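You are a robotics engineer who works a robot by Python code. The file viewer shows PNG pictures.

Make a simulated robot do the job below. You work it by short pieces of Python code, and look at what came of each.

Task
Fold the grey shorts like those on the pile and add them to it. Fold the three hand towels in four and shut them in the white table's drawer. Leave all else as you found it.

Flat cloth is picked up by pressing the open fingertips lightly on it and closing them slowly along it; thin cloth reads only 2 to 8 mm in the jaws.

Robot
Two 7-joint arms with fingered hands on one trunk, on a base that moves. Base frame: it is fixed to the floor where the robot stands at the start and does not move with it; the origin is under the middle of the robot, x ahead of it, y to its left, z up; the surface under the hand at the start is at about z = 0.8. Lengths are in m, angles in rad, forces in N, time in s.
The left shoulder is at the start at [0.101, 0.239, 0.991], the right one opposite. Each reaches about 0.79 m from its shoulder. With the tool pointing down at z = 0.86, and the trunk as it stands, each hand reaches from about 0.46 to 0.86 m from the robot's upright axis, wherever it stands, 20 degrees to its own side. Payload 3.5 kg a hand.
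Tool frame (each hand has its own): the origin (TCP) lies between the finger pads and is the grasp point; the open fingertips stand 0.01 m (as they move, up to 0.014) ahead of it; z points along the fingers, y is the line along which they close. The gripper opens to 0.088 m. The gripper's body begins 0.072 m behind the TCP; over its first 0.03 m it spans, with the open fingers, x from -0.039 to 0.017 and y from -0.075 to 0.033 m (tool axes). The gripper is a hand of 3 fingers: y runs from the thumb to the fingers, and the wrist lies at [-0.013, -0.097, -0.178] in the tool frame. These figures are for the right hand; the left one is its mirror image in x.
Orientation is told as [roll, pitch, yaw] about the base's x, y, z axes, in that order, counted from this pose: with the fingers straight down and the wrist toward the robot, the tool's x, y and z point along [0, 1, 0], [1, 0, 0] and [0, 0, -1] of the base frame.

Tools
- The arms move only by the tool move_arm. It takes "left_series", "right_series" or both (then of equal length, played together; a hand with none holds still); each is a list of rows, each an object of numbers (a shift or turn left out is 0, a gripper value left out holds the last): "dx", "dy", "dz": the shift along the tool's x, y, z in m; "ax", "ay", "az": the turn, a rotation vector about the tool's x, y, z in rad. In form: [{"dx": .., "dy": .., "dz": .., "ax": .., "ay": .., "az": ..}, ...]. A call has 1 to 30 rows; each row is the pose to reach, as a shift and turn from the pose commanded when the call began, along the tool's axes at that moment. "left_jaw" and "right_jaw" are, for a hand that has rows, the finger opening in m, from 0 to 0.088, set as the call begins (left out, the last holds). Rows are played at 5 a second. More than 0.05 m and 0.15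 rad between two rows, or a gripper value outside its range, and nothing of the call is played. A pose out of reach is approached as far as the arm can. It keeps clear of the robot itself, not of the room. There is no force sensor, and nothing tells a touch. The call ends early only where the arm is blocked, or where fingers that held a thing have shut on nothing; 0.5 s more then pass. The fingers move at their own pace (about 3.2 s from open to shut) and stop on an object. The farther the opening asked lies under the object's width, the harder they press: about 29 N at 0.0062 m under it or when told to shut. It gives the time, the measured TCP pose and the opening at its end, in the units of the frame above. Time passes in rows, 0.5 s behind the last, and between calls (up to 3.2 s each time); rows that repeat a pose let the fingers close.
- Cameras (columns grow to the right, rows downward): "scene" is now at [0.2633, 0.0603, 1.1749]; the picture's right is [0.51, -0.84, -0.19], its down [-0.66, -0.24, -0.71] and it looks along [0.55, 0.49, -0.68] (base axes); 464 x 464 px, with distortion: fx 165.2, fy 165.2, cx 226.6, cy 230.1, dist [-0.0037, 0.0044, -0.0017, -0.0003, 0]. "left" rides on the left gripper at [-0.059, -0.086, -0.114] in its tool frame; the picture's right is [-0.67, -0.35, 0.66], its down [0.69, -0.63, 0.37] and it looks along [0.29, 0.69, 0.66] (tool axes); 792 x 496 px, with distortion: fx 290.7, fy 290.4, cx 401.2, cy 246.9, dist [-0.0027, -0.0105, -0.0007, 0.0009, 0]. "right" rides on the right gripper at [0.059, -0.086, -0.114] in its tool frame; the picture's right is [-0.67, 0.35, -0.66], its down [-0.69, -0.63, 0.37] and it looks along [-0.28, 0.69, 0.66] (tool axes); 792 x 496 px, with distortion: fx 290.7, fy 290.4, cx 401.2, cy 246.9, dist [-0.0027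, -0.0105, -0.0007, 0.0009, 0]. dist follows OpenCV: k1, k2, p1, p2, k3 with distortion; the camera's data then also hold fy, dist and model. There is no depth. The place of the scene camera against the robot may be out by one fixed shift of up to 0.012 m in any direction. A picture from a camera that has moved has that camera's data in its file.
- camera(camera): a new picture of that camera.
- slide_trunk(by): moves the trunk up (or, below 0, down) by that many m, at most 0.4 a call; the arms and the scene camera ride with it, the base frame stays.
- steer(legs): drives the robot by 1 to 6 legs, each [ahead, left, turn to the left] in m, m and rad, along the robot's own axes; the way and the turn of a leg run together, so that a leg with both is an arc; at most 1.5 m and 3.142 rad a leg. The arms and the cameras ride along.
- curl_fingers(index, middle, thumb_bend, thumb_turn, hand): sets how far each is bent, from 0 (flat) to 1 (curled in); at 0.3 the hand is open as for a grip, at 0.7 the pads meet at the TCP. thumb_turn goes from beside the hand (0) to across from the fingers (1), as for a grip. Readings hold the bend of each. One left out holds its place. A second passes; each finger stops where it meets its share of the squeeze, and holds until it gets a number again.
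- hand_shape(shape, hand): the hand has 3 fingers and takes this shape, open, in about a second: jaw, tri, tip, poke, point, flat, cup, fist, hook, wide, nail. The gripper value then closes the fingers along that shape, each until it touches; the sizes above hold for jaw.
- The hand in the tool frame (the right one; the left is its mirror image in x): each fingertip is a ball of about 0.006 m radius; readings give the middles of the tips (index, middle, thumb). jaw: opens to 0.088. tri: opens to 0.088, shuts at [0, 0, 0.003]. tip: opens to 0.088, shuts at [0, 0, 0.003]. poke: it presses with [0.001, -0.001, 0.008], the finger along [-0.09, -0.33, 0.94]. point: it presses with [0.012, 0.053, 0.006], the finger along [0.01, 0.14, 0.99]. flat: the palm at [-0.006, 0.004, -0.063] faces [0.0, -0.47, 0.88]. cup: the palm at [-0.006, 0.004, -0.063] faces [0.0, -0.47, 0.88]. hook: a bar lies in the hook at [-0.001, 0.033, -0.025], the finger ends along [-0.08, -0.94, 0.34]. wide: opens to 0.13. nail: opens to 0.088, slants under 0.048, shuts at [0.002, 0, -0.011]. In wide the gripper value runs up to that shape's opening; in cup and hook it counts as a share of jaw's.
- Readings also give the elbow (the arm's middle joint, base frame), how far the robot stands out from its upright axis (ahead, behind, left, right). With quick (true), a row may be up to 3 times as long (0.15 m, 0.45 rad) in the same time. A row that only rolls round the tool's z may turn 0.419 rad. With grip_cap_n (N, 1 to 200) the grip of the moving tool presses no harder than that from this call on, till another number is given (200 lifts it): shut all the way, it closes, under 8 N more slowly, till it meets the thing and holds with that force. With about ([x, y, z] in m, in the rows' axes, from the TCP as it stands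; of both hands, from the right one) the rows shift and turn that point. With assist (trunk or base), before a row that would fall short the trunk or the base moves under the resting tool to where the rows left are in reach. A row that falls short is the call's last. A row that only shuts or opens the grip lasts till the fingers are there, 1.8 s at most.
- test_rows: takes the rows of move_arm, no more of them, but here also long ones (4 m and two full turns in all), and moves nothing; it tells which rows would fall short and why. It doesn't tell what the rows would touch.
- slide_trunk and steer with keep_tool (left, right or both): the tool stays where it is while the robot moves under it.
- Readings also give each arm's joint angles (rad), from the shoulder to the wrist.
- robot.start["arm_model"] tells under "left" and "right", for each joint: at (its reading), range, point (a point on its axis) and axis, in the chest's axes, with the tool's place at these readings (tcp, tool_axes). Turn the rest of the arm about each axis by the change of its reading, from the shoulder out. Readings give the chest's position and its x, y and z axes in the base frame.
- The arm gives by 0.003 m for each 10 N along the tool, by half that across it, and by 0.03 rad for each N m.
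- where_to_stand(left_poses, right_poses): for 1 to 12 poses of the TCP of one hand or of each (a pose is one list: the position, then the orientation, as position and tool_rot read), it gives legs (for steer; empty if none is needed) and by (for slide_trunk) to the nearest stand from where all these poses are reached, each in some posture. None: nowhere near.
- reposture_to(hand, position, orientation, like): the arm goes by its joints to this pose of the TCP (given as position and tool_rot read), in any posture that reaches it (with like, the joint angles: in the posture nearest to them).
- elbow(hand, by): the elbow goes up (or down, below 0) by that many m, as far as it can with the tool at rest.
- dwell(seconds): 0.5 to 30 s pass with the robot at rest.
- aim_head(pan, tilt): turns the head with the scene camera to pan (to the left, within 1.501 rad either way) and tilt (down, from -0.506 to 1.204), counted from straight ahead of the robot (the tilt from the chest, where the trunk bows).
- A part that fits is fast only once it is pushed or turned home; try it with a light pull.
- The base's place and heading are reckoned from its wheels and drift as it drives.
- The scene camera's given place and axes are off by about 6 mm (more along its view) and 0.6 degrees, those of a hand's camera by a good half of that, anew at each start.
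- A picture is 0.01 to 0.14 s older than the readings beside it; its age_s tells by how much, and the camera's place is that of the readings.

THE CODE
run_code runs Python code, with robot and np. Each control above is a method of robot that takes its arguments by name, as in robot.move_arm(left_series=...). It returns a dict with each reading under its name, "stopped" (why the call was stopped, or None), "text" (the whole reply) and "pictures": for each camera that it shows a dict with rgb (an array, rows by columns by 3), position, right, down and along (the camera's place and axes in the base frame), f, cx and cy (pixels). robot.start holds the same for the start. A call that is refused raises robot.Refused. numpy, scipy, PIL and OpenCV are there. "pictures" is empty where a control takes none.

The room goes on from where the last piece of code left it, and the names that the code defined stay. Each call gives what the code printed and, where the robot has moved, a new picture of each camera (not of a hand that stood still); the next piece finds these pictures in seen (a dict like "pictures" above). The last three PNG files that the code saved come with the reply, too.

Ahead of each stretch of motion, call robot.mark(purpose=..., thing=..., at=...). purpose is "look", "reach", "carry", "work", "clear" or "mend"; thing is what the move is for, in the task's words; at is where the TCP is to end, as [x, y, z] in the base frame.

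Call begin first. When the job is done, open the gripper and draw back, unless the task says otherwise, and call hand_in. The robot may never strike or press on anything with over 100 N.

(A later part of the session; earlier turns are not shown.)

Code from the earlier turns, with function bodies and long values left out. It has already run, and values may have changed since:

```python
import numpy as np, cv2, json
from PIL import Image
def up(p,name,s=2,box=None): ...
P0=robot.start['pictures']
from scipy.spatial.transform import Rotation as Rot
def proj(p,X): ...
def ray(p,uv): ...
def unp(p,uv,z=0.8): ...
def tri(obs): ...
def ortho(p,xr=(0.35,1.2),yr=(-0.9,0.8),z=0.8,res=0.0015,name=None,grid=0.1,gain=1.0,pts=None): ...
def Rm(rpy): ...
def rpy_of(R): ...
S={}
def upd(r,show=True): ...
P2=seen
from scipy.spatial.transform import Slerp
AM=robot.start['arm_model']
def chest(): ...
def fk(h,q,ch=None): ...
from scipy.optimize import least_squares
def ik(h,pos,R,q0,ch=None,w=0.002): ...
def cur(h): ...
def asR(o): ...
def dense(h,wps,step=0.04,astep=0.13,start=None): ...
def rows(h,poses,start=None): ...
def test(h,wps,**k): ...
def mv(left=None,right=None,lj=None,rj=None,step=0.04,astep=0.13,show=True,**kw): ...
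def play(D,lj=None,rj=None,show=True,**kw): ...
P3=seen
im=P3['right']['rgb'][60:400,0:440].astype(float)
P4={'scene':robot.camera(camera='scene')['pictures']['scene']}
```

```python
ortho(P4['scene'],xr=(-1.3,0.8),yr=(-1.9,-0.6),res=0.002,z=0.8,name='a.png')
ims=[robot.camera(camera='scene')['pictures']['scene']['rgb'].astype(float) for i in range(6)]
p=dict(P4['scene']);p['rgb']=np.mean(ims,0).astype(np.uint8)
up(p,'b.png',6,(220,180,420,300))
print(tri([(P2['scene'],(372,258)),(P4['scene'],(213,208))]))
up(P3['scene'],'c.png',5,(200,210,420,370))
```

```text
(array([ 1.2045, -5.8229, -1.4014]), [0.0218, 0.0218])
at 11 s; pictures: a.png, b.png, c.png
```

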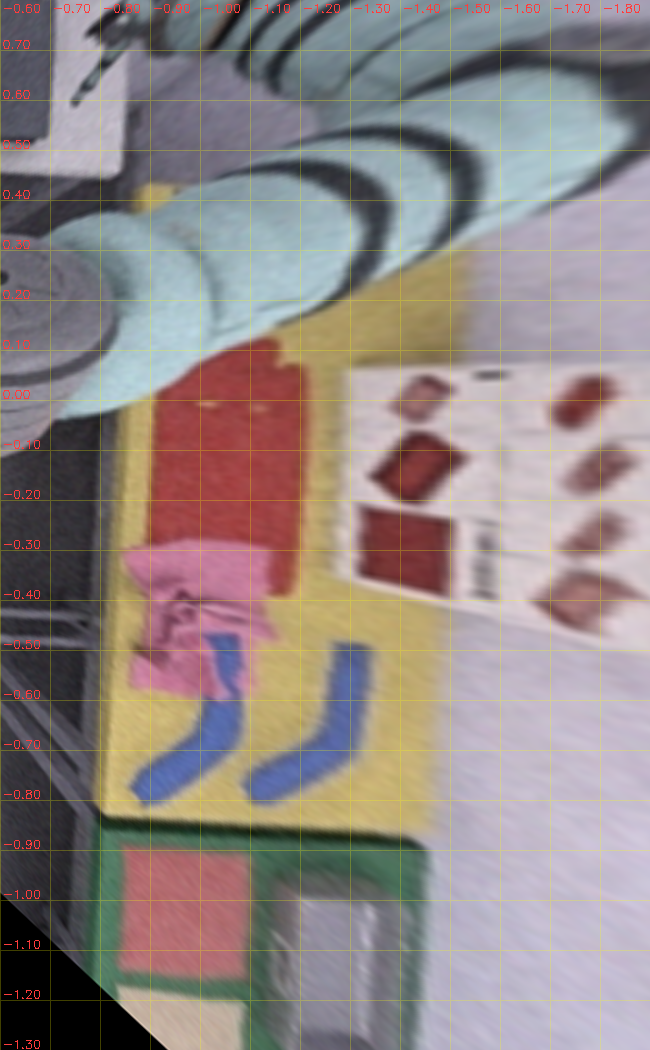

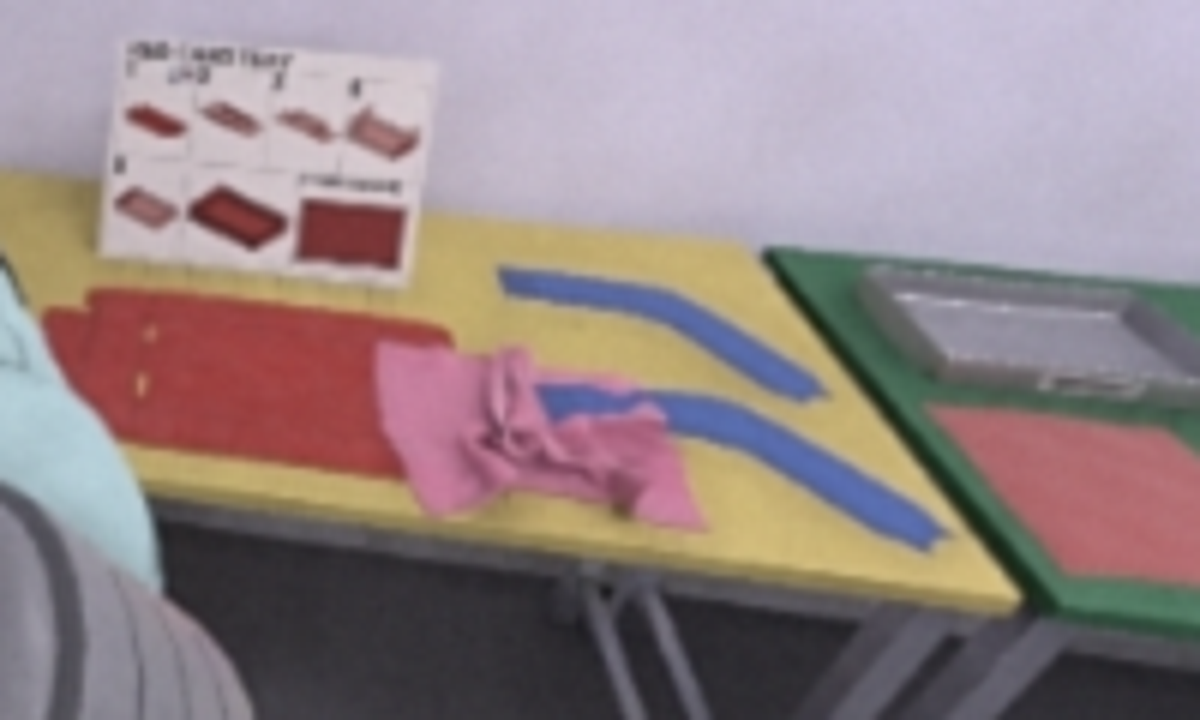

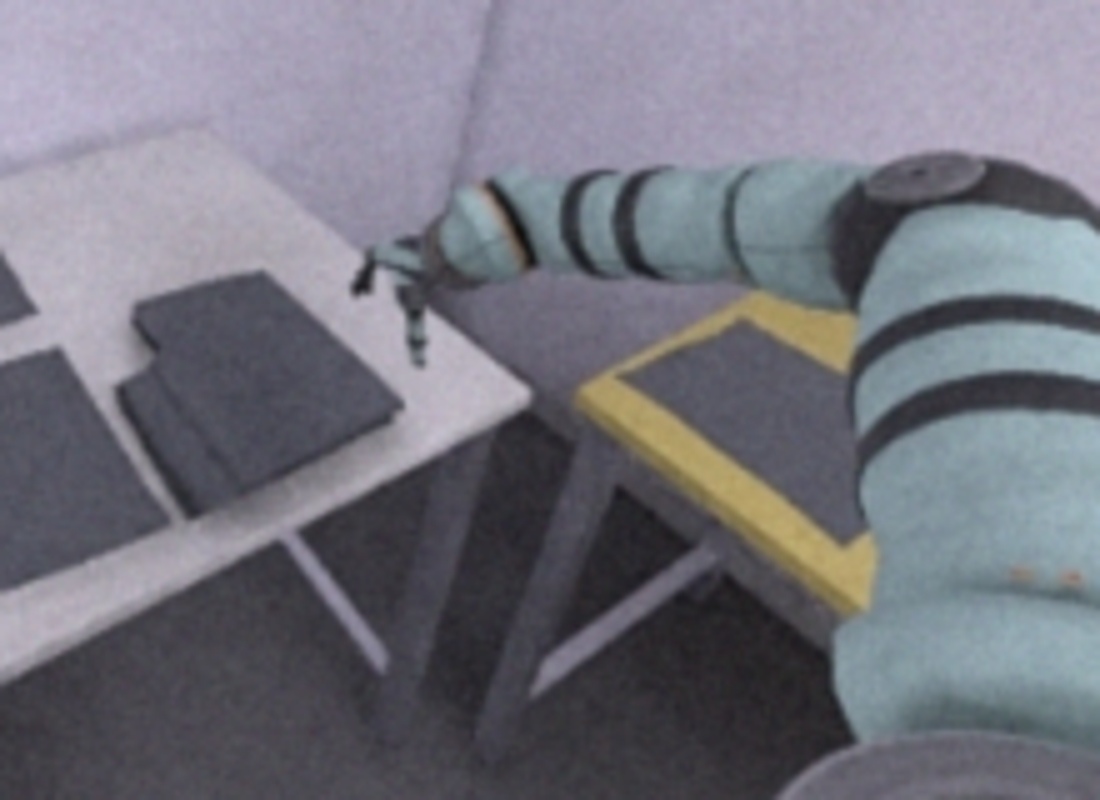

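```python
def crops(lst,name,h=20,s=7,gain=1.6,cols=5):
    T=[]
    for p,uv in lst:
        u,v=int(uv[0]),int(uv[1]);im=np.pad(p['rgb'],((h,h),(h,h),(0,0)))[v:v+2*h+1,u:u+2*h+1]
        im=cv2.resize(np.clip(im*gain,0,255).astype(np.uint8),None,fx=s,fy=s,interpolation=cv2.INTER_CUBIC)
        c=(int((uv[0]-u+h+.5)*s),int((uv[1]-v+h+.5)*s));cv2.drawMarker(im,c,(255,0,0),cv2.MARKER_CROSS,14,1)
        cv2.putText(im,'%.1f,%.1f'%tuple(uv),(3,14),0,0.5,(255,255,0),1);T.append(im)
    while len(T)%cols:T.append(T[0]*0)
    Image.fromarray(np.vstack([np.hstack(T[i:i+cols]) for i in range(0,len(T),cols)])).save(name)
L=[(P0['right'],(329,198)),(P2['right'],(240,285)),(P2['left'],(602,49)),(P0['right'],(444,101)),(P2['right'],(359,182)),(P2['left'],(488,16)),(P2['right'],(444,375)),(P3['right'],(229,61)),(P3['right'],(431,440)),(P2['left'],(411,317)),(P0['right'],(431,168)),(P2['right'],(332,244))]
crops(L,'a.png',cols=4)
for z in(0.79,0.80,0.81,0.82):
    print(z,'edge',unp(P0['right'],[(0,210),(358,495)],z)[:,:2].tolist(),unp(P2['right'],[(0,272),(303,495)],z)[:,:2].tolist())
```

```text
0.79 edge [[0.5112, 0.2055], [0.4941, -0.0738]] [[0.5116, 0.2931], [0.4862, -0.1934]]
0.8 edge [[0.5096, 0.2005], [0.4932, -0.0666]] [[0.5109, 0.2893], [0.486, -0.1881]]
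0.81 edge [[0.5079, 0.1955], [0.4922, -0.0593]] [[0.5101, 0.2855], [0.4857, -0.1827]]
0.82 edge [[0.5062, 0.1905], [0.4913, -0.0521]] [[0.5094, 0.2817], [0.4855, -0.1773]]
at 11 s; pictures: a.png
```

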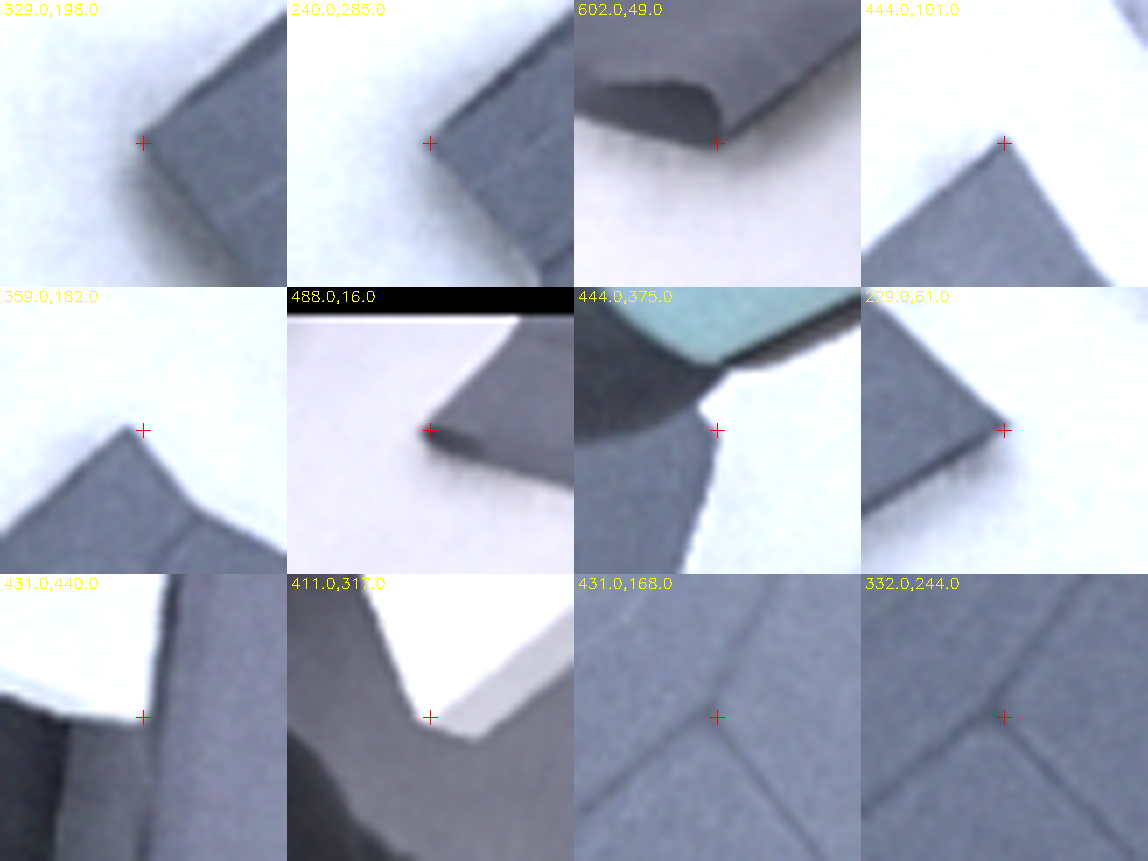

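```python
print('waist centre',tri([(P0['right'],(430,167)),(P2['right'],(331,242))]))
print('far waist',tri([(P0['right'],(444,101)),(P2['right'],(357,182)),(P2['left'],(486.5,16))]))
print('inner hem near',tri([(P2['right'],(444,374)),(P3['right'],(230,60.5))]))
print('table right corner',tri([(P3['right'],(432,441)),(P3['scene'],(306.3,288.7))]))
ortho(P3['scene'],xr=(0.4,1.3),yr=(-0.9,0.3),z=0.808,res=0.001,name='a.png',gain=1.2)
ortho(P3['right'],xr=(0.4,1.3),yr=(-0.9,0.3),z=0.808,res=0.001,name='b.png',gain=1.2)
ortho(P2['left'],xr=(0.4,1.3),yr=(-0.4,0.8),z=0.808,res=0.001,name='c.png',gain=1.2)
```

```text
waist centre (array([0.8642, 0.0215, 0.8036]), [0.0002, 0.0002])
far waist (array([1.0465, 0.0701, 0.8188]), [0.0058, 0.0007, 0.0064])
inner hem near (array([ 0.8052, -0.393 ,  0.8009]), [0.0023, 0.0023])
table right corner (array([ 0.4498, -0.8448,  0.794 ]), [0.0058, 0.0058])
at 11 s; pictures: a.png, b.png, c.png
```

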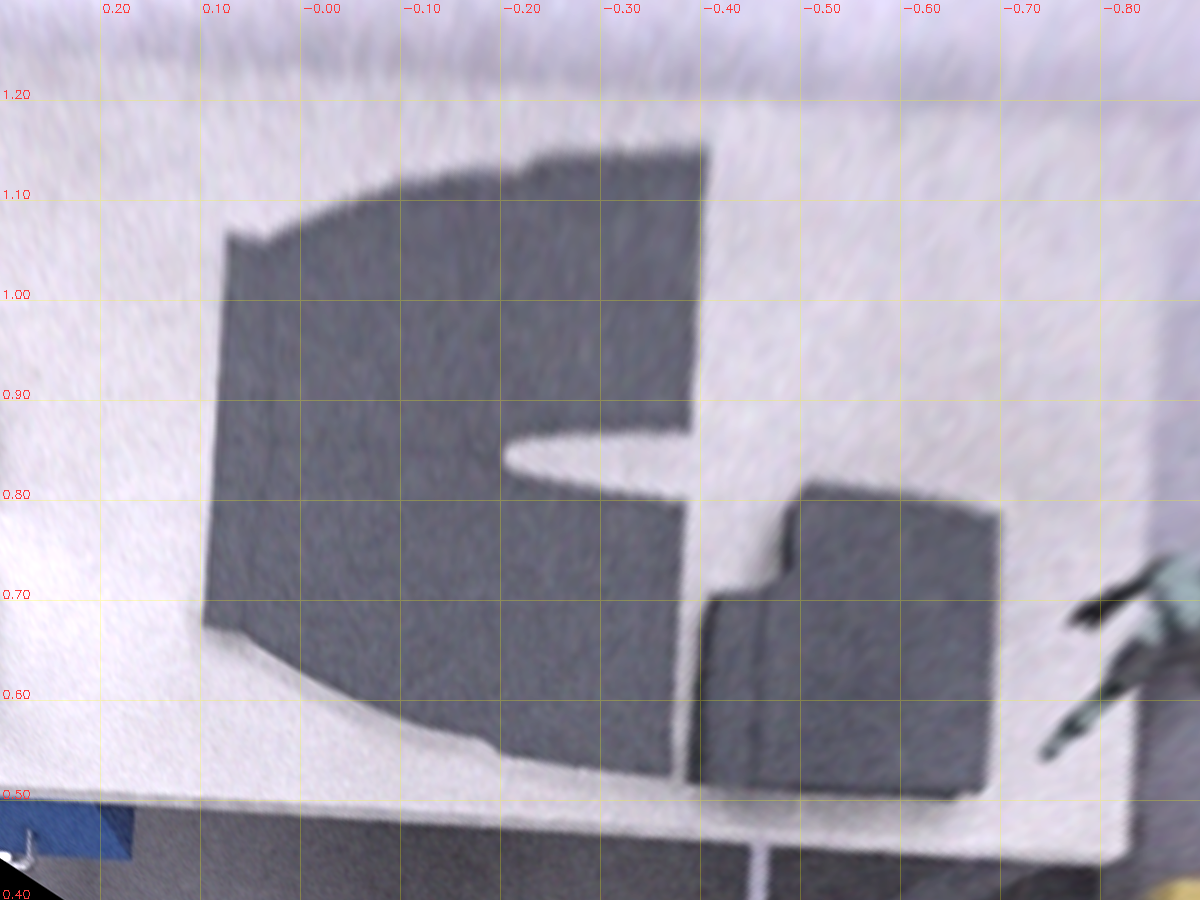

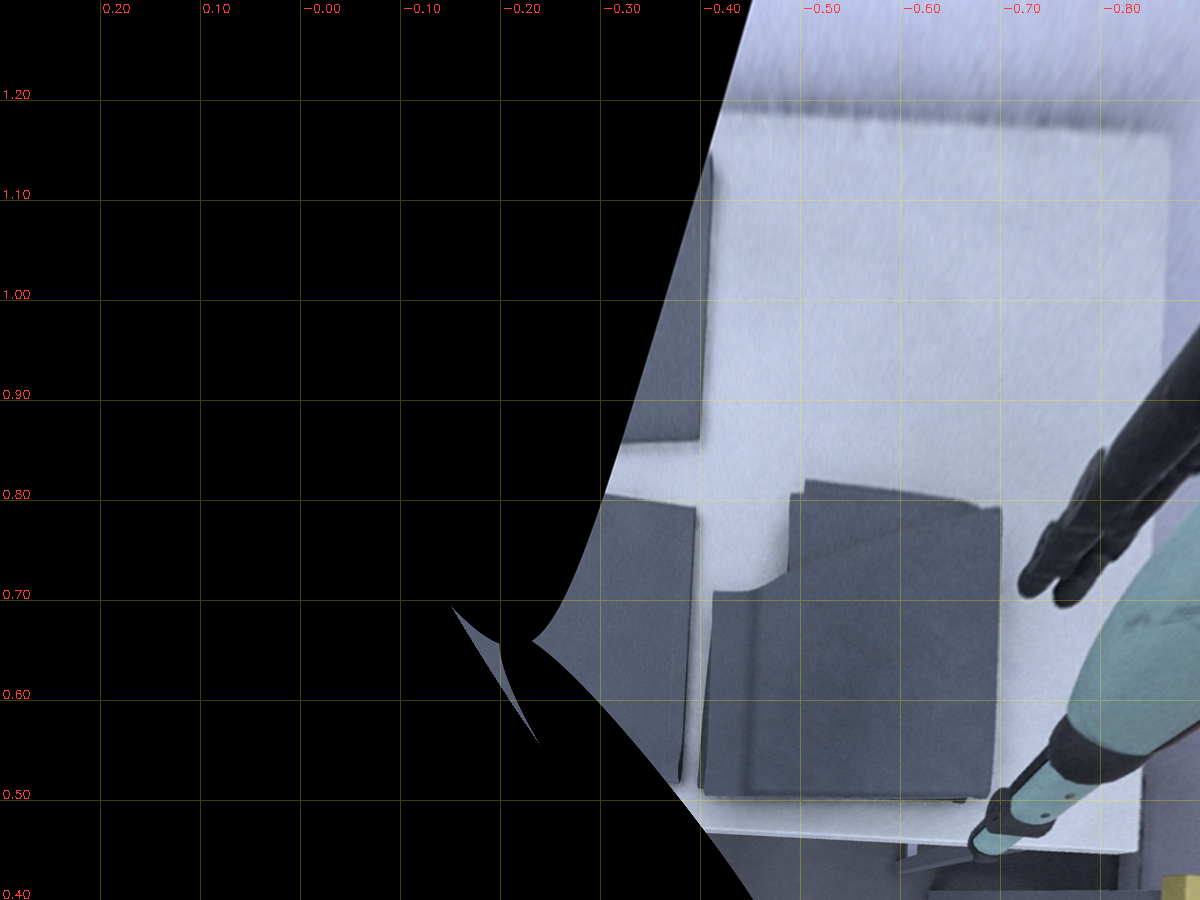

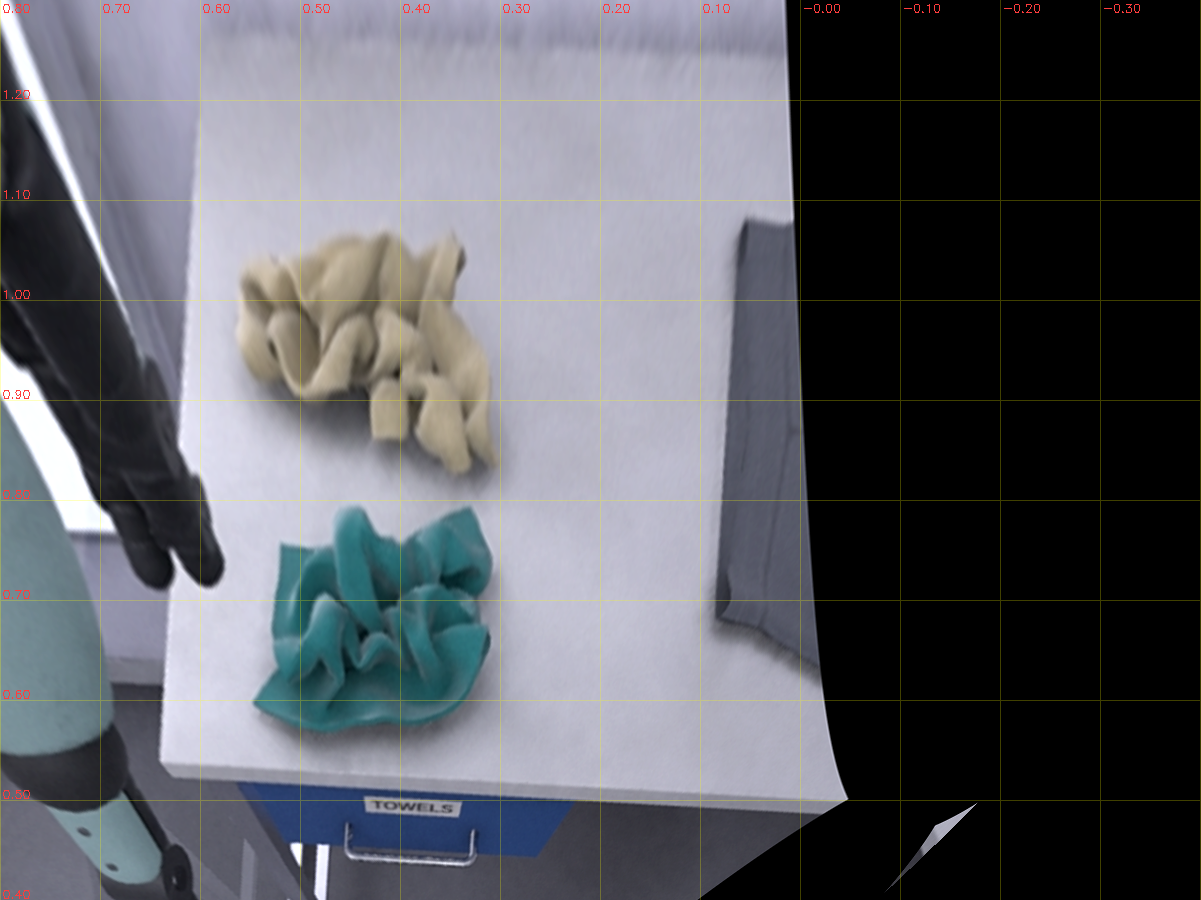

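```python
def chest_at(bx,by,hd,h):
    # rough model of the chest over trunk height h
    f=np.clip(h/0.3,0,1.2);x=0.078-0.102*f;z=0.994+0.318*f;pit=0.357-0.342*f
    Rz=Rot.from_euler('z',hd).as_matrix()
    return np.array([bx,by,0])+Rz@np.array([x,0,z]),Rz@Rot.from_euler('y',pit).as_matrix()
rng=np.random.default_rng(0)
def sols(h,pos,R,ch=None,n=30):
    lo,hi=np.array(AM[h]['range']).T;out=[]
    for i in range(n):
        q,e,a=ik(h,np.array(pos),asR(R),lo+(hi-lo)*rng.random(7),ch,w=0.0002)
        if e<0.002 and a<0.01: out.append((round(float(np.min(np.minimum(q-lo,hi-q))),2),q.round(2).tolist(),fk(h,q,ch)[2][3].round(2).tolist()))
    return sorted(out,reverse=True)
ch=chest_at(0.15,-0.15,-0.06,0.15)
for h,p in(('left',[0.68,0.07,0.81]),('right',[0.535,-0.35,0.81]),('right',[0.9,-0.38,0.82])):
    print(h,p)
    for s in sols(h,p,[0,0,-0.06],ch,20)[:10]:print('  ',s)
print(robot.where_to_stand(left_poses=[[0.68,0.07,0.81,0,0,-0.06],[0.5,0.08,0.99,0,0,-0.06],[0.8,0.06,0.82,0,0,-0.06]],right_poses=[[0.535,-0.35,0.81,0,0,-0.06],[0.45,-0.35,1.1,0,0,-0.06],[0.89,-0.38,0.82,0,0,-0.06]])['text'])
```

```text
left [0.68, 0.07, 0.81]
   (0.59, [0.4, 0.5, -0.16, 1.92, 0.82, -1.69, 0.92], [0.34, 0.21, 0.89])
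   (0.59, [0.39, 0.33, -0.03, 1.92, 0.75, -1.75, 0.78], [0.33, 0.16, 0.87])
   (0.57, [0.89, 1.17, -1.06, 1.95, 0.9, -1.21, 1.55], [0.42, 0.31, 1.07])
   (0.57, [0.81, 1.13, -0.95, 1.94, 0.91, -1.25, 1.5], [0.41, 0.31, 1.05])
   (0.47, [1.67, 1.16, -2.1, 1.95, 0.69, -0.85, 2.09], [0.49, 0.26, 1.19])
   (0.19, [0.49, -0.21, 0.42, 1.93, 0.45, -1.79, 0.22], [0.33, 0.01, 0.87])
   (0.12, [1.91, 1.0, -2.45, 1.94, 0.52, -0.74, 2.42], [0.51, 0.22, 1.23])
   (0.05, [0.58, -0.35, 0.58, 1.93, 2.4, 1.76, 2.1], [0.34, -0.03, 0.89])
   (0.05, [0.58, -0.35, 0.58, 1.93, 0.34, -1.76, 0.04], [0.34, -0.03, 0.89])
right [0.535, -0.35, 0.81]
   (0.2, [0.05, -0.07, -0.15, 2.32, 0.43, -1.88, 0.68], [0.19, -0.37, 0.84])
   (0.16, [0.83, 1.07, -1.19, 2.35, 0.82, -1.7, 2.04], [0.36, -0.63, 1.03])
   (0.15, [1.14, 1.12, -1.54, 2.36, 0.79, -1.6, 2.24], [0.4, -0.62, 1.09])
   (0.15, [1.06, 1.12, -1.45, 2.36, 0.8, -1.63, 2.19], [0.39, -0.63, 1.07])
   (0.05, [0.26, 0.6, -0.51, 2.33, 2.63, 1.91, -2.95], [0.25, -0.55, 0.89])
   (0.05, [0.02, -0.35, -0.03, 2.31, 0.29, -1.79, 0.35], [0.19, -0.29, 0.86])
right [0.9, -0.38, 0.82]
legs: None
by: None
at 11 s; pictures: scene
```

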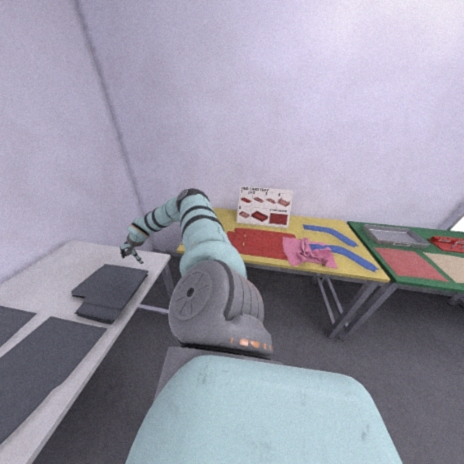

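```python
TH=-0.061
robot.mark(purpose='reach',thing='grey shorts',at=[0.535,-0.35,0.9])
upd(robot.aim_head(pan=0.0,tilt=0.75),False)
upd(robot.steer(legs=[[0.04,-0.145,TH+0.003]]))
q,e,a=ik('right',np.array([0.535,-0.35,1.04]),Rm([0,0,TH]),np.array([0.5,0.8,-0.7,1.9,0.8,-1.4,1.4]));print(q,e,a,fk('right',q)[2][3])
r=upd(robot.reposture_to(hand='right',position=[0.535,-0.35,1.04],orientation=[0,0,TH],like=q.tolist()))
```

```text
t 15.3 stopped None
  left [0.3952, 0.2902, 1.1175] [0.003, 0.005, -0.058] gap 0.0876 q [-0.693, 1.478, 0.593, 2.149, 1.559, -1.063, 0.712] elb [0.023, 0.393, 1.315]
  right [0.4833, -0.7699, 1.0014] [0.002, -0.002, -0.306] gap 0.0876 q [1.002, 1.501, -1.587, 1.237, -1.499, 0.403, -3.011] elb [0.152, -0.672, 1.331]
  base [0.0356, -0.1477, -0.058] trunk [-0.388, 0.067] chest [0.0126, -0.1491, 1.3135] [0.9982, -0.0574, -0.0149] out [0.54, 0.26, 0.59, 0.64]
[ 0.74118318  0.72215391 -0.71466121  1.83368997  1.05597804 -1.72764663
  1.46060199] 9.163715852871275e-06 4.1884770533500545e-05 [ 0.24424292 -0.56134162  1.16022164]
t 20.0 stopped None
  left [0.3944, 0.2949, 1.116] [0.0, 0.003, -0.056] gap 0.0876 q [-0.696, 1.478, 0.597, 2.149, 1.562, -1.065, 0.71] elb [0.023, 0.393, 1.315]
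  right [0.5346, -0.3501, 1.0399] [0.002, -0.002, -0.063] gap 0.0876 q [0.721, 0.733, -0.695, 1.854, 1.054, -1.724, 1.452] elb [0.24, -0.561, 1.16]
  base [0.0355, -0.1475, -0.058] trunk [-0.388, 0.067] chest [0.0122, -0.1438, 1.3132] [0.9982, -0.0574, -0.0145] out [0.57, 0.26, 0.6, 0.48]
at 20 s; pictures: scene, right, left
```

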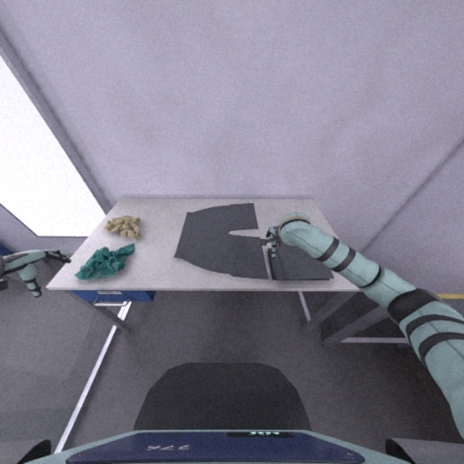

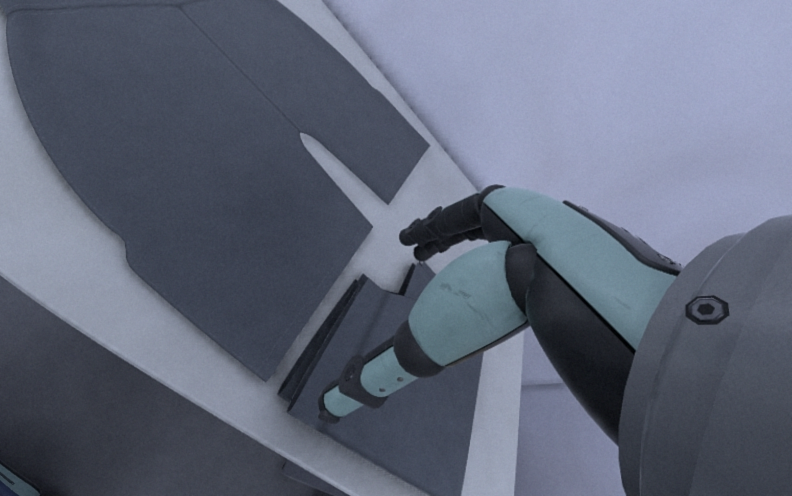

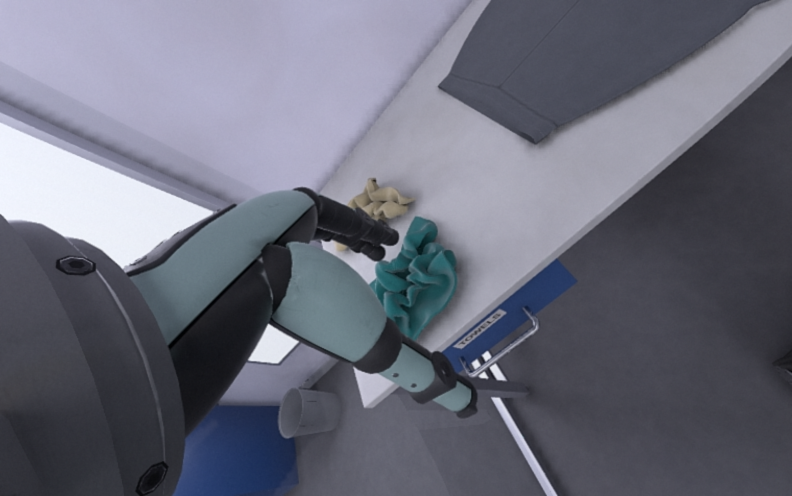

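```python
P5=seen
robot.mark(purpose='reach',thing='grey shorts',at=[0.68,0.065,0.87])
upd(robot.slide_trunk(by=-0.15))
r=mv(left=[([0.675,0.065,0.88],[0,0,TH])],right=[([0.53,-0.35,0.87],[0,0,TH])],lj=0.05,rj=0.05)
print(S['left_fingertips'],S['right_fingertips'])
P6=r['pictures']
ortho(P6['right'],xr=(0.42,0.82),yr=(-0.55,-0.05),z=0.803,res=0.0007,name='a.png',gain=1.3,grid=0.05)
ortho(P6['left'],xr=(0.55,0.95),yr=(-0.25,0.25),z=0.806,res=0.0007,name='b.png',gain=1.3,grid=0.05)
```

```text
t 22.4 stopped None
  left [0.3934, 0.2944, 0.9672] [0.0, 0.005, -0.056] gap 0.0876 q [-0.756, 1.33, 0.805, 2.243, 1.599, -1.141, 0.677] elb [0.019, 0.385, 1.146]
  right [0.5341, -0.3501, 0.8918] [-0.002, 0.002, -0.063] gap 0.0876 q [0.716, 0.728, -0.574, 2.007, 1.084, -1.894, 1.51] elb [0.255, -0.562, 0.982]
  base [0.0355, -0.1475, -0.058] trunk [-0.238, 0.217] chest [0.0457, -0.1459, 1.1615] [0.9904, -0.057, -0.126] out [0.57, 0.26, 0.59, 0.48]
t 25.8 stopped None
  left [0.6761, 0.0639, 0.8796] [0.002, 0.0, -0.066] gap 0.0504 q [0.911, 0.792, -0.632, 1.473, 1.089, -1.415, 1.056] elb [0.339, 0.241, 1.03]
  right [0.531, -0.3504, 0.8672] [-0.002, 0.004, -0.063] gap 0.0506 q [0.67, 0.719, -0.599, 1.997, 1.005, -1.829, 1.485] elb [0.245, -0.562, 0.972]
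  base [0.0355, -0.1475, -0.058] trunk [-0.238, 0.217] chest [0.0482, -0.147, 1.1613] [0.9901, -0.057, -0.1284] out [0.68, 0.26, 0.48, 0.48]
[[-0.0044, 0.0298, 0.0042], [0.0094, 0.0309, 0.0032], [-0.0001, -0.0324, 0.0029]] [[0.0053, 0.0314, 0.0046], [-0.0094, 0.0307, 0.0038], [0.0, -0.0315, 0.0029]]
Traceback (most recent call last):
  File "code13", line 8, in <module>
    ortho(P6['right'],xr=(0.42,0.82),yr=(-0.55,-0.05),z=0.803,res=0.0007,name='a.png',gain=1.3,grid=0.05)
          ~~^^^^^^^^^
KeyError: 'right'
at 26 s; pictures: scene, right, left
```

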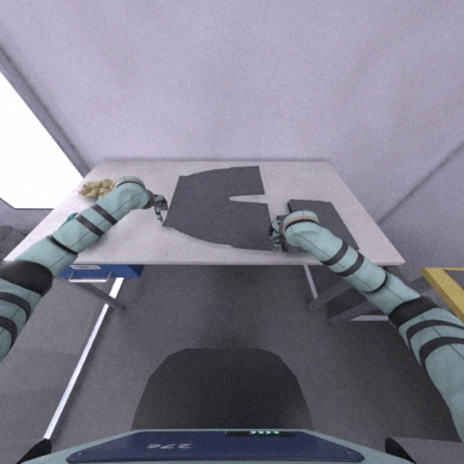

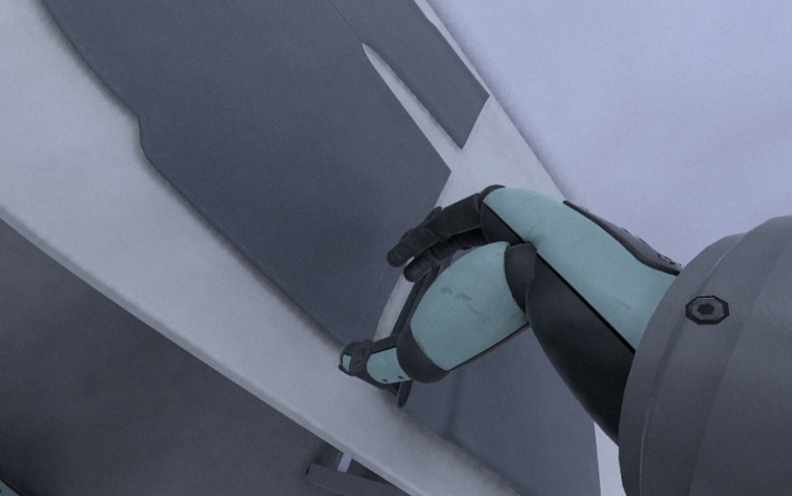

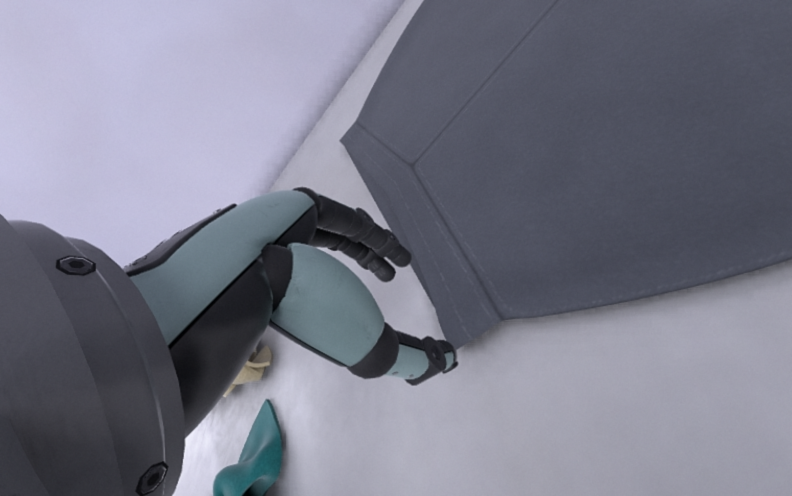

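```python
def snap(*cams):
    return {c:robot.camera(camera=c)['pictures'][c] for c in (cams or('scene','left','right'))}
P6=seen
L=[(P5['right'],(301,132)),(P6['right'],(363,43)),(P5['right'],(372,226)),(P6['right'],(451,172)),(P5['right'],(389,204)),(P6['right'],(461,149)),(P5['right'],(430,145)),(P6['right'],(490,96)),
(P5['left'],(500,87)),(P6['left'],(413,166)),(P5['right'],(181,7)),(P5['left'],(438,86)),(P6['left'],(340,140)),(P5['left'],(557,127)),(P6['left'],(502,321)),(P5['right'],(265,381))]
crops(L,'c.png',cols=4,gain=1.4)
for i in (0,2,4,6,8,11,13): print(i,tri(L[i:i+2]))
print(tri(L[8:11]))
ortho(P6['right'],xr=(0.42,0.82),yr=(-0.55,-0.05),z=0.803,res=0.0007,name='a.png',gain=1.3,grid=0.05)
ortho(P6['left'],xr=(0.55,0.95),yr=(-0.25,0.25),z=0.806,res=0.0007,name='b.png',gain=1.3,grid=0.05)
```

```text
0 (array([ 0.8491, -0.2073,  0.8022]), [0.0003, 0.0003])
2 (array([ 0.7996, -0.3937,  0.8034]), [0.0017, 0.0017])
4 (array([ 0.8781, -0.3991,  0.8004]), [0.0003, 0.0003])
6 (array([ 1.1468, -0.4118,  0.8102]), [0.0012, 0.0012])
8 (array([0.8558, 0.0159, 0.8119]), [0.0012, 0.0012])
11 (array([1.061 , 0.0631, 0.8131]), [0.0012, 0.0012])
13 (array([0.6648, 0.0493, 0.8141]), [0.0002, 0.0002])
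(array([0.8558, 0.0157, 0.8108]), [0.002, 0.0005, 0.0018])
at 26 s; pictures: c.png, a.png, b.png
```

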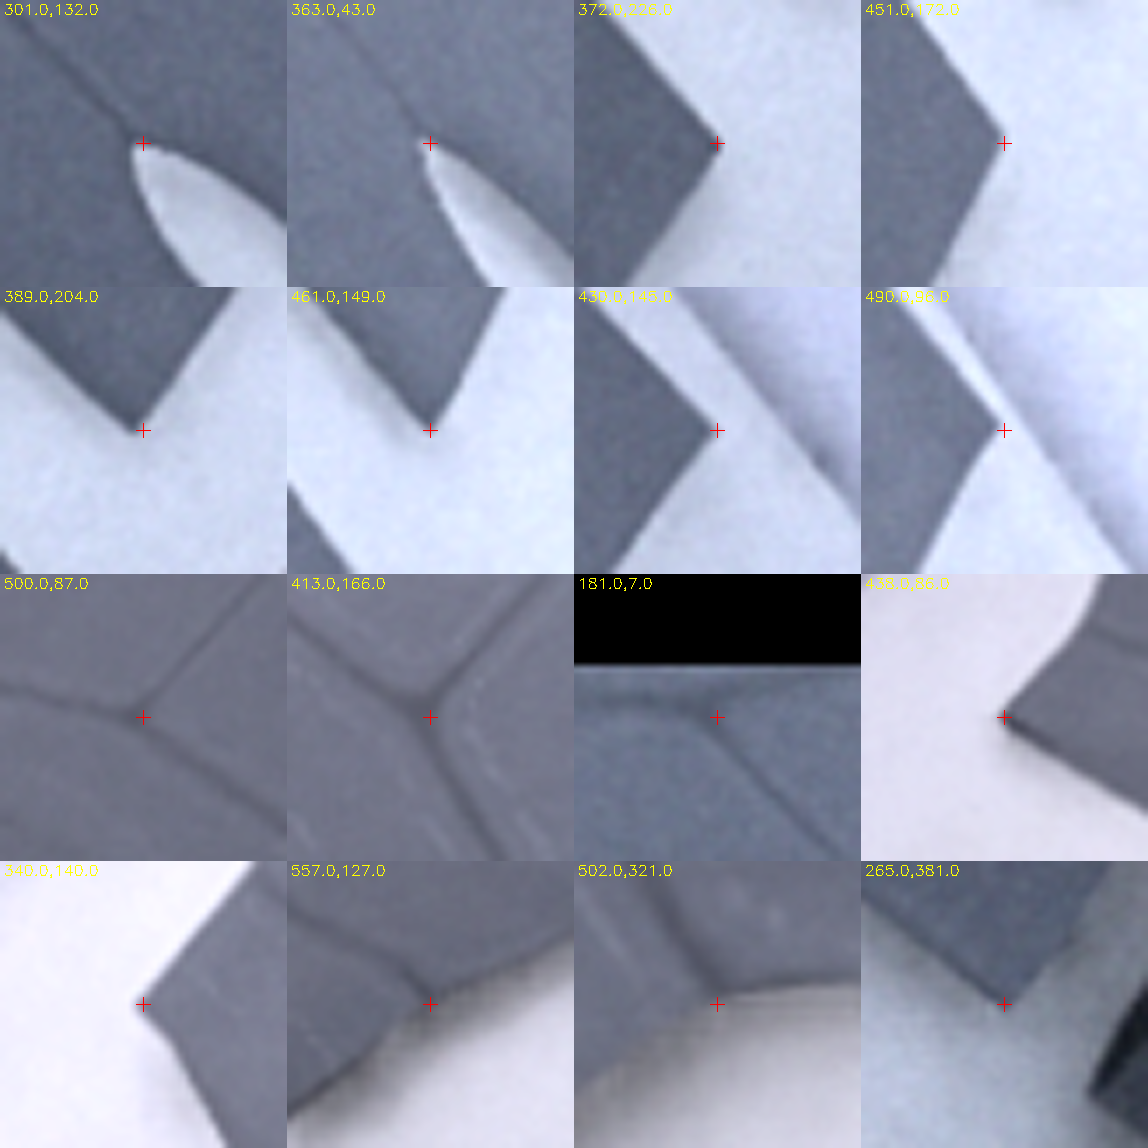

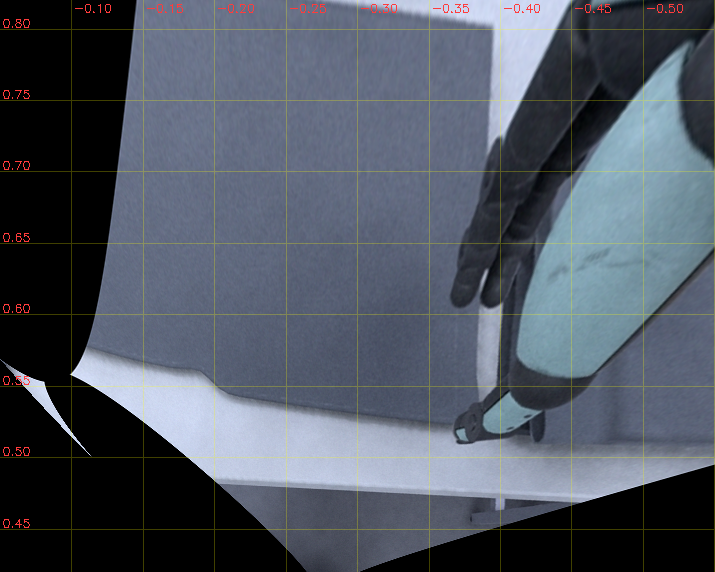

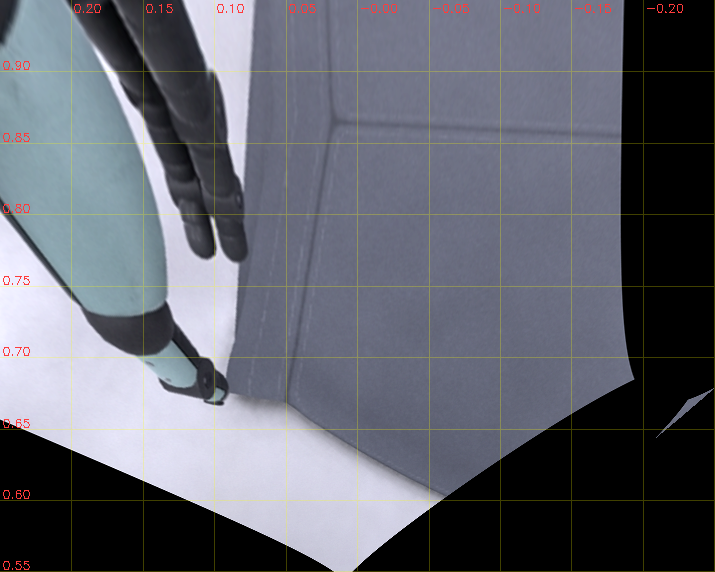

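```python
robot.mark(purpose='reach',thing='grey shorts',at=[0.533,-0.352,0.809])
r=mv(left=[([0.677,0.062,0.822],[0,0,TH],0.03),([0.677,0.062,0.809],None,0.007)],right=[([0.533,-0.352,0.822],[0,0,TH],0.03),([0.533,-0.352,0.809],None,0.007)])
print(S['left_fingertips'],S['right_fingertips'],S['left_bend'],S['right_bend'])
```

```text
t 27.0 stopped None
  left [0.6767, 0.0624, 0.8119] [0.002, -0.007, -0.058] gap 0.0506 q [0.846, 0.712, -0.674, 1.344, 0.932, -1.227, 0.995] elb [0.33, 0.226, 1.003]
  right [0.5337, -0.3515, 0.8114] [-0.002, -0.009, -0.054] gap 0.0506 q [0.6, 0.689, -0.661, 1.888, 0.812, -1.607, 1.386] elb [0.228, -0.557, 0.955]
  base [0.0355, -0.1475, -0.058] trunk [-0.238, 0.217] chest [0.0461, -0.1469, 1.1615] [0.9904, -0.0569, -0.1263] out [0.68, 0.26, 0.47, 0.47]
[[-0.0052, 0.031, 0.0041], [0.0094, 0.0309, 0.0032], [-0.0001, -0.0324, 0.0029]] [[0.0053, 0.0314, 0.0046], [-0.0094, 0.0307, 0.0038], [0.0, -0.0315, 0.0029]] [0.47, 0.48, 0.46, 1.0] [0.47, 0.47, 0.47, 1.0]
at 27 s; pictures: scene, right, left
```

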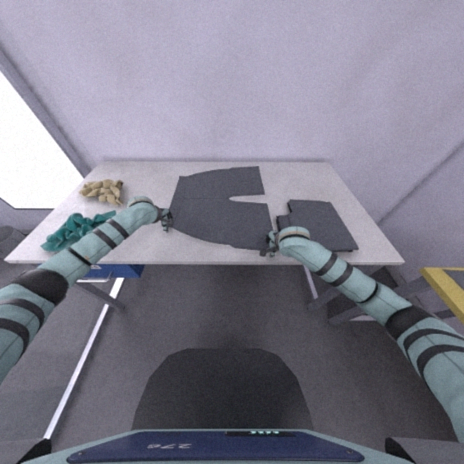

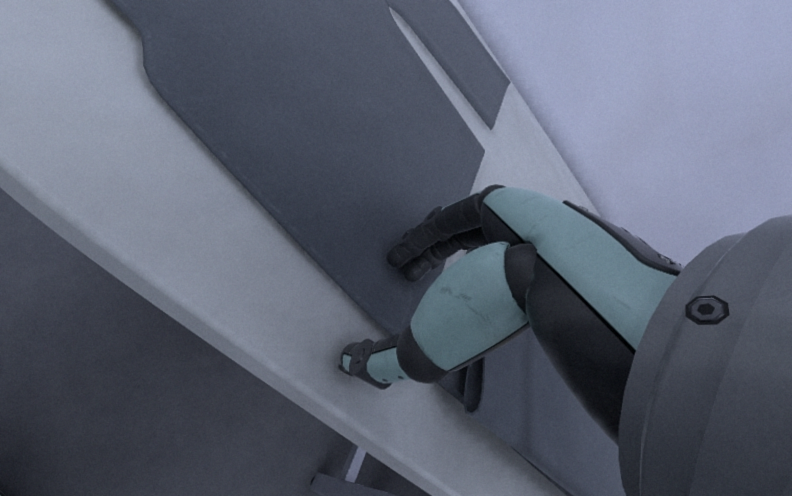

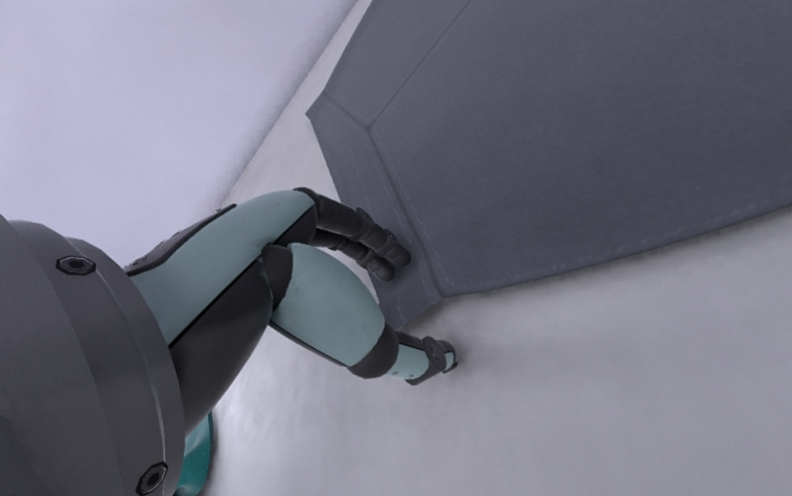

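```python
def grip(l=None,r=None,n=1,dz=0.0,show=True,**kw):
    a={}
    for h,j in(('left',l),('right',r)):
        if j is not None:
            a[h+'_series']=[{'dz':dz*(i+1)/n} for i in range(n)];a[h+'_jaw']=j
    return upd(robot.move_arm(**a,**kw),show)
r=grip(0,0,n=10,dz=0.001)
print(S['left_fingertips'],S['right_fingertips'])
```

```text
t 31.4 stopped None
  left [0.6772, 0.0606, 0.8126] [0.0, -0.003, -0.059] gap 0.0 q [0.852, 0.709, -0.674, 1.339, 0.937, -1.229, 0.991] elb [0.331, 0.224, 1.003]
  right [0.5336, -0.3522, 0.8104] [-0.002, -0.007, -0.054] gap 0.0 q [0.6, 0.689, -0.661, 1.885, 0.812, -1.606, 1.386] elb [0.228, -0.557, 0.955]
  base [0.0355, -0.1475, -0.058] trunk [-0.238, 0.217] chest [0.0458, -0.1475, 1.1614] [0.9904, -0.0569, -0.1263] out [0.67, 0.26, 0.46, 0.47]
[[-0.0062, 0.0043, 0.0039], [0.0089, 0.0028, 0.0019], [-0.0002, -0.0075, 0.0041]] [[0.0052, 0.0009, 0.0017], [-0.0054, 0.0035, 0.0012], [-0.0001, 0.0022, 0.0003]]
at 31 s; pictures: scene, right, left
```

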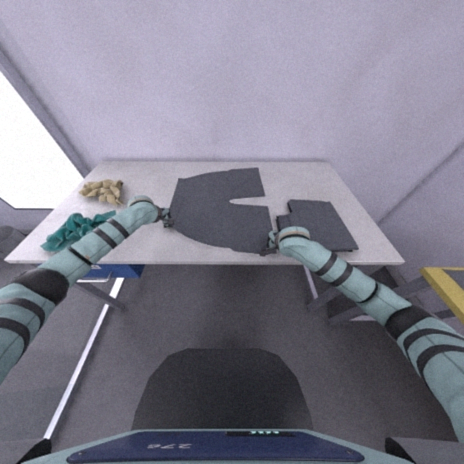

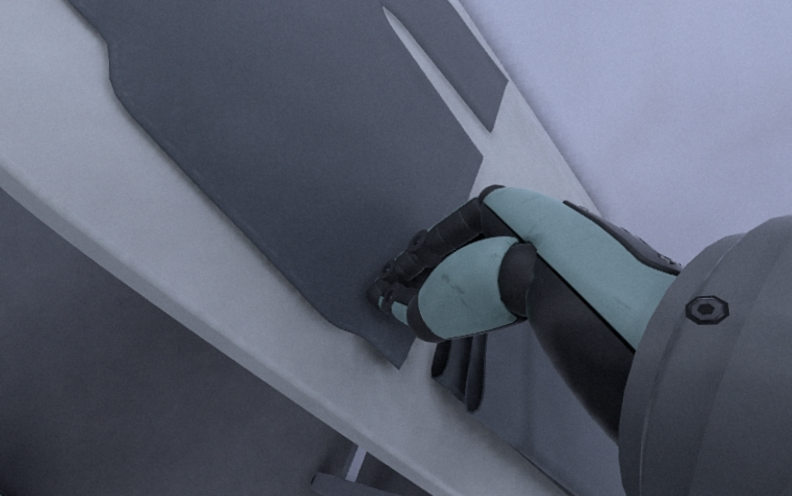

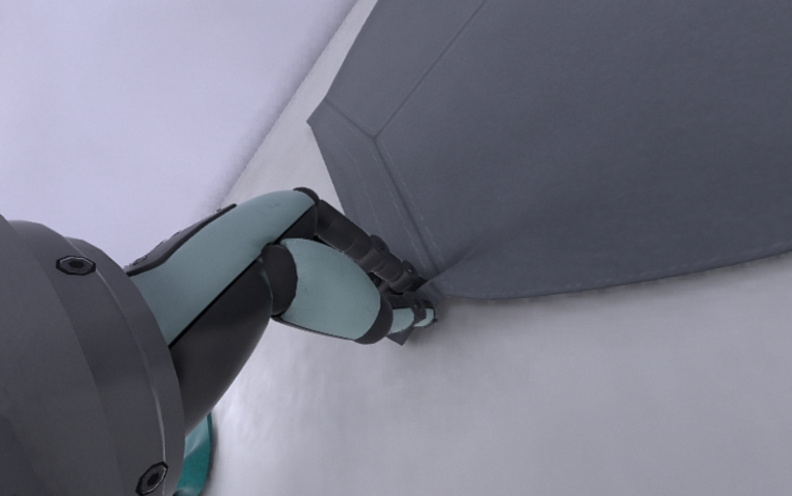

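```python
def zoom(p,name,box,s=4,gain=1.8,off=15):
    im=p['rgb'][box[1]:box[3],box[0]:box[2]].astype(float)
    Image.fromarray(np.clip((im-off)*gain,0,255).astype(np.uint8)).resize((int(im.shape[1]*s),int(im.shape[0]*s)),Image.BICUBIC).save(name)
def avg(c,n=4):
    ps=[robot.camera(camera=c)['pictures'][c] for i in range(n)];p=dict(ps[-1]);p['rgb']=np.mean([q['rgb'] for q in ps],0).round().astype(np.uint8);return p
zoom(avg('left'),'a.png',(340,230,520,370),5,2.2);zoom(avg('right'),'b.png',(310,240,490,400),5,2.2)
print(r['text'])
```

```text
time_s: 31.4
left_position: [0.6772, 0.0606, 0.8126]
left_tool_rot: [0.0, -0.003, -0.059]
left_finger_gap: 0.0
left_shape: jaw
left_bend: [0.67, 0.71, 0.7, 1.0]
left_fingertips: [[-0.0062, 0.0043, 0.0039], [0.0089, 0.0028, 0.0019], [-0.0002, -0.0075, 0.0041]]
left_joint angles: [0.852, 0.709, -0.674, 1.339, 0.937, -1.229, 0.991]
left_elbow: [0.331, 0.224, 1.003]
right_position: [0.5336, -0.3522, 0.8104]
right_tool_rot: [-0.002, -0.007, -0.054]
right_finger_gap: 0.0
right_shape: jaw
right_bend: [0.72, 0.71, 0.76, 1.0]
right_fingertips: [[0.0052, 0.0009, 0.0017], [-0.0054, 0.0035, 0.0012], [-0.0001, 0.0022, 0.0003]]
right_joint angles: [0.6, 0.689, -0.661, 1.885, 0.812, -1.606, 1.386]
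right_elbow: [0.228, -0.557, 0.955]
left joints allow a turn about the tool's z of: [1.222, -1.571]
right joints allow a turn about the tool's z of: [1.745, -5.061]
trunk travel left (down, up): [-0.238, 0.217]
robot x, y, heading: [0.0355, -0.1475, -0.058]
stands out: [0.67, 0.26, 0.46, 0.47]
chest position: [0.0458, -0.1475, 1.1614]
chest axes: [[0.9904, -0.0569, -0.1263], [0.0574, 0.9984, 0.0005], [0.126, -0.0078, 0.992]]
head pan, tilt: [-0.002, 0.752]
at 31 s; pictures: a.png, b.png
```

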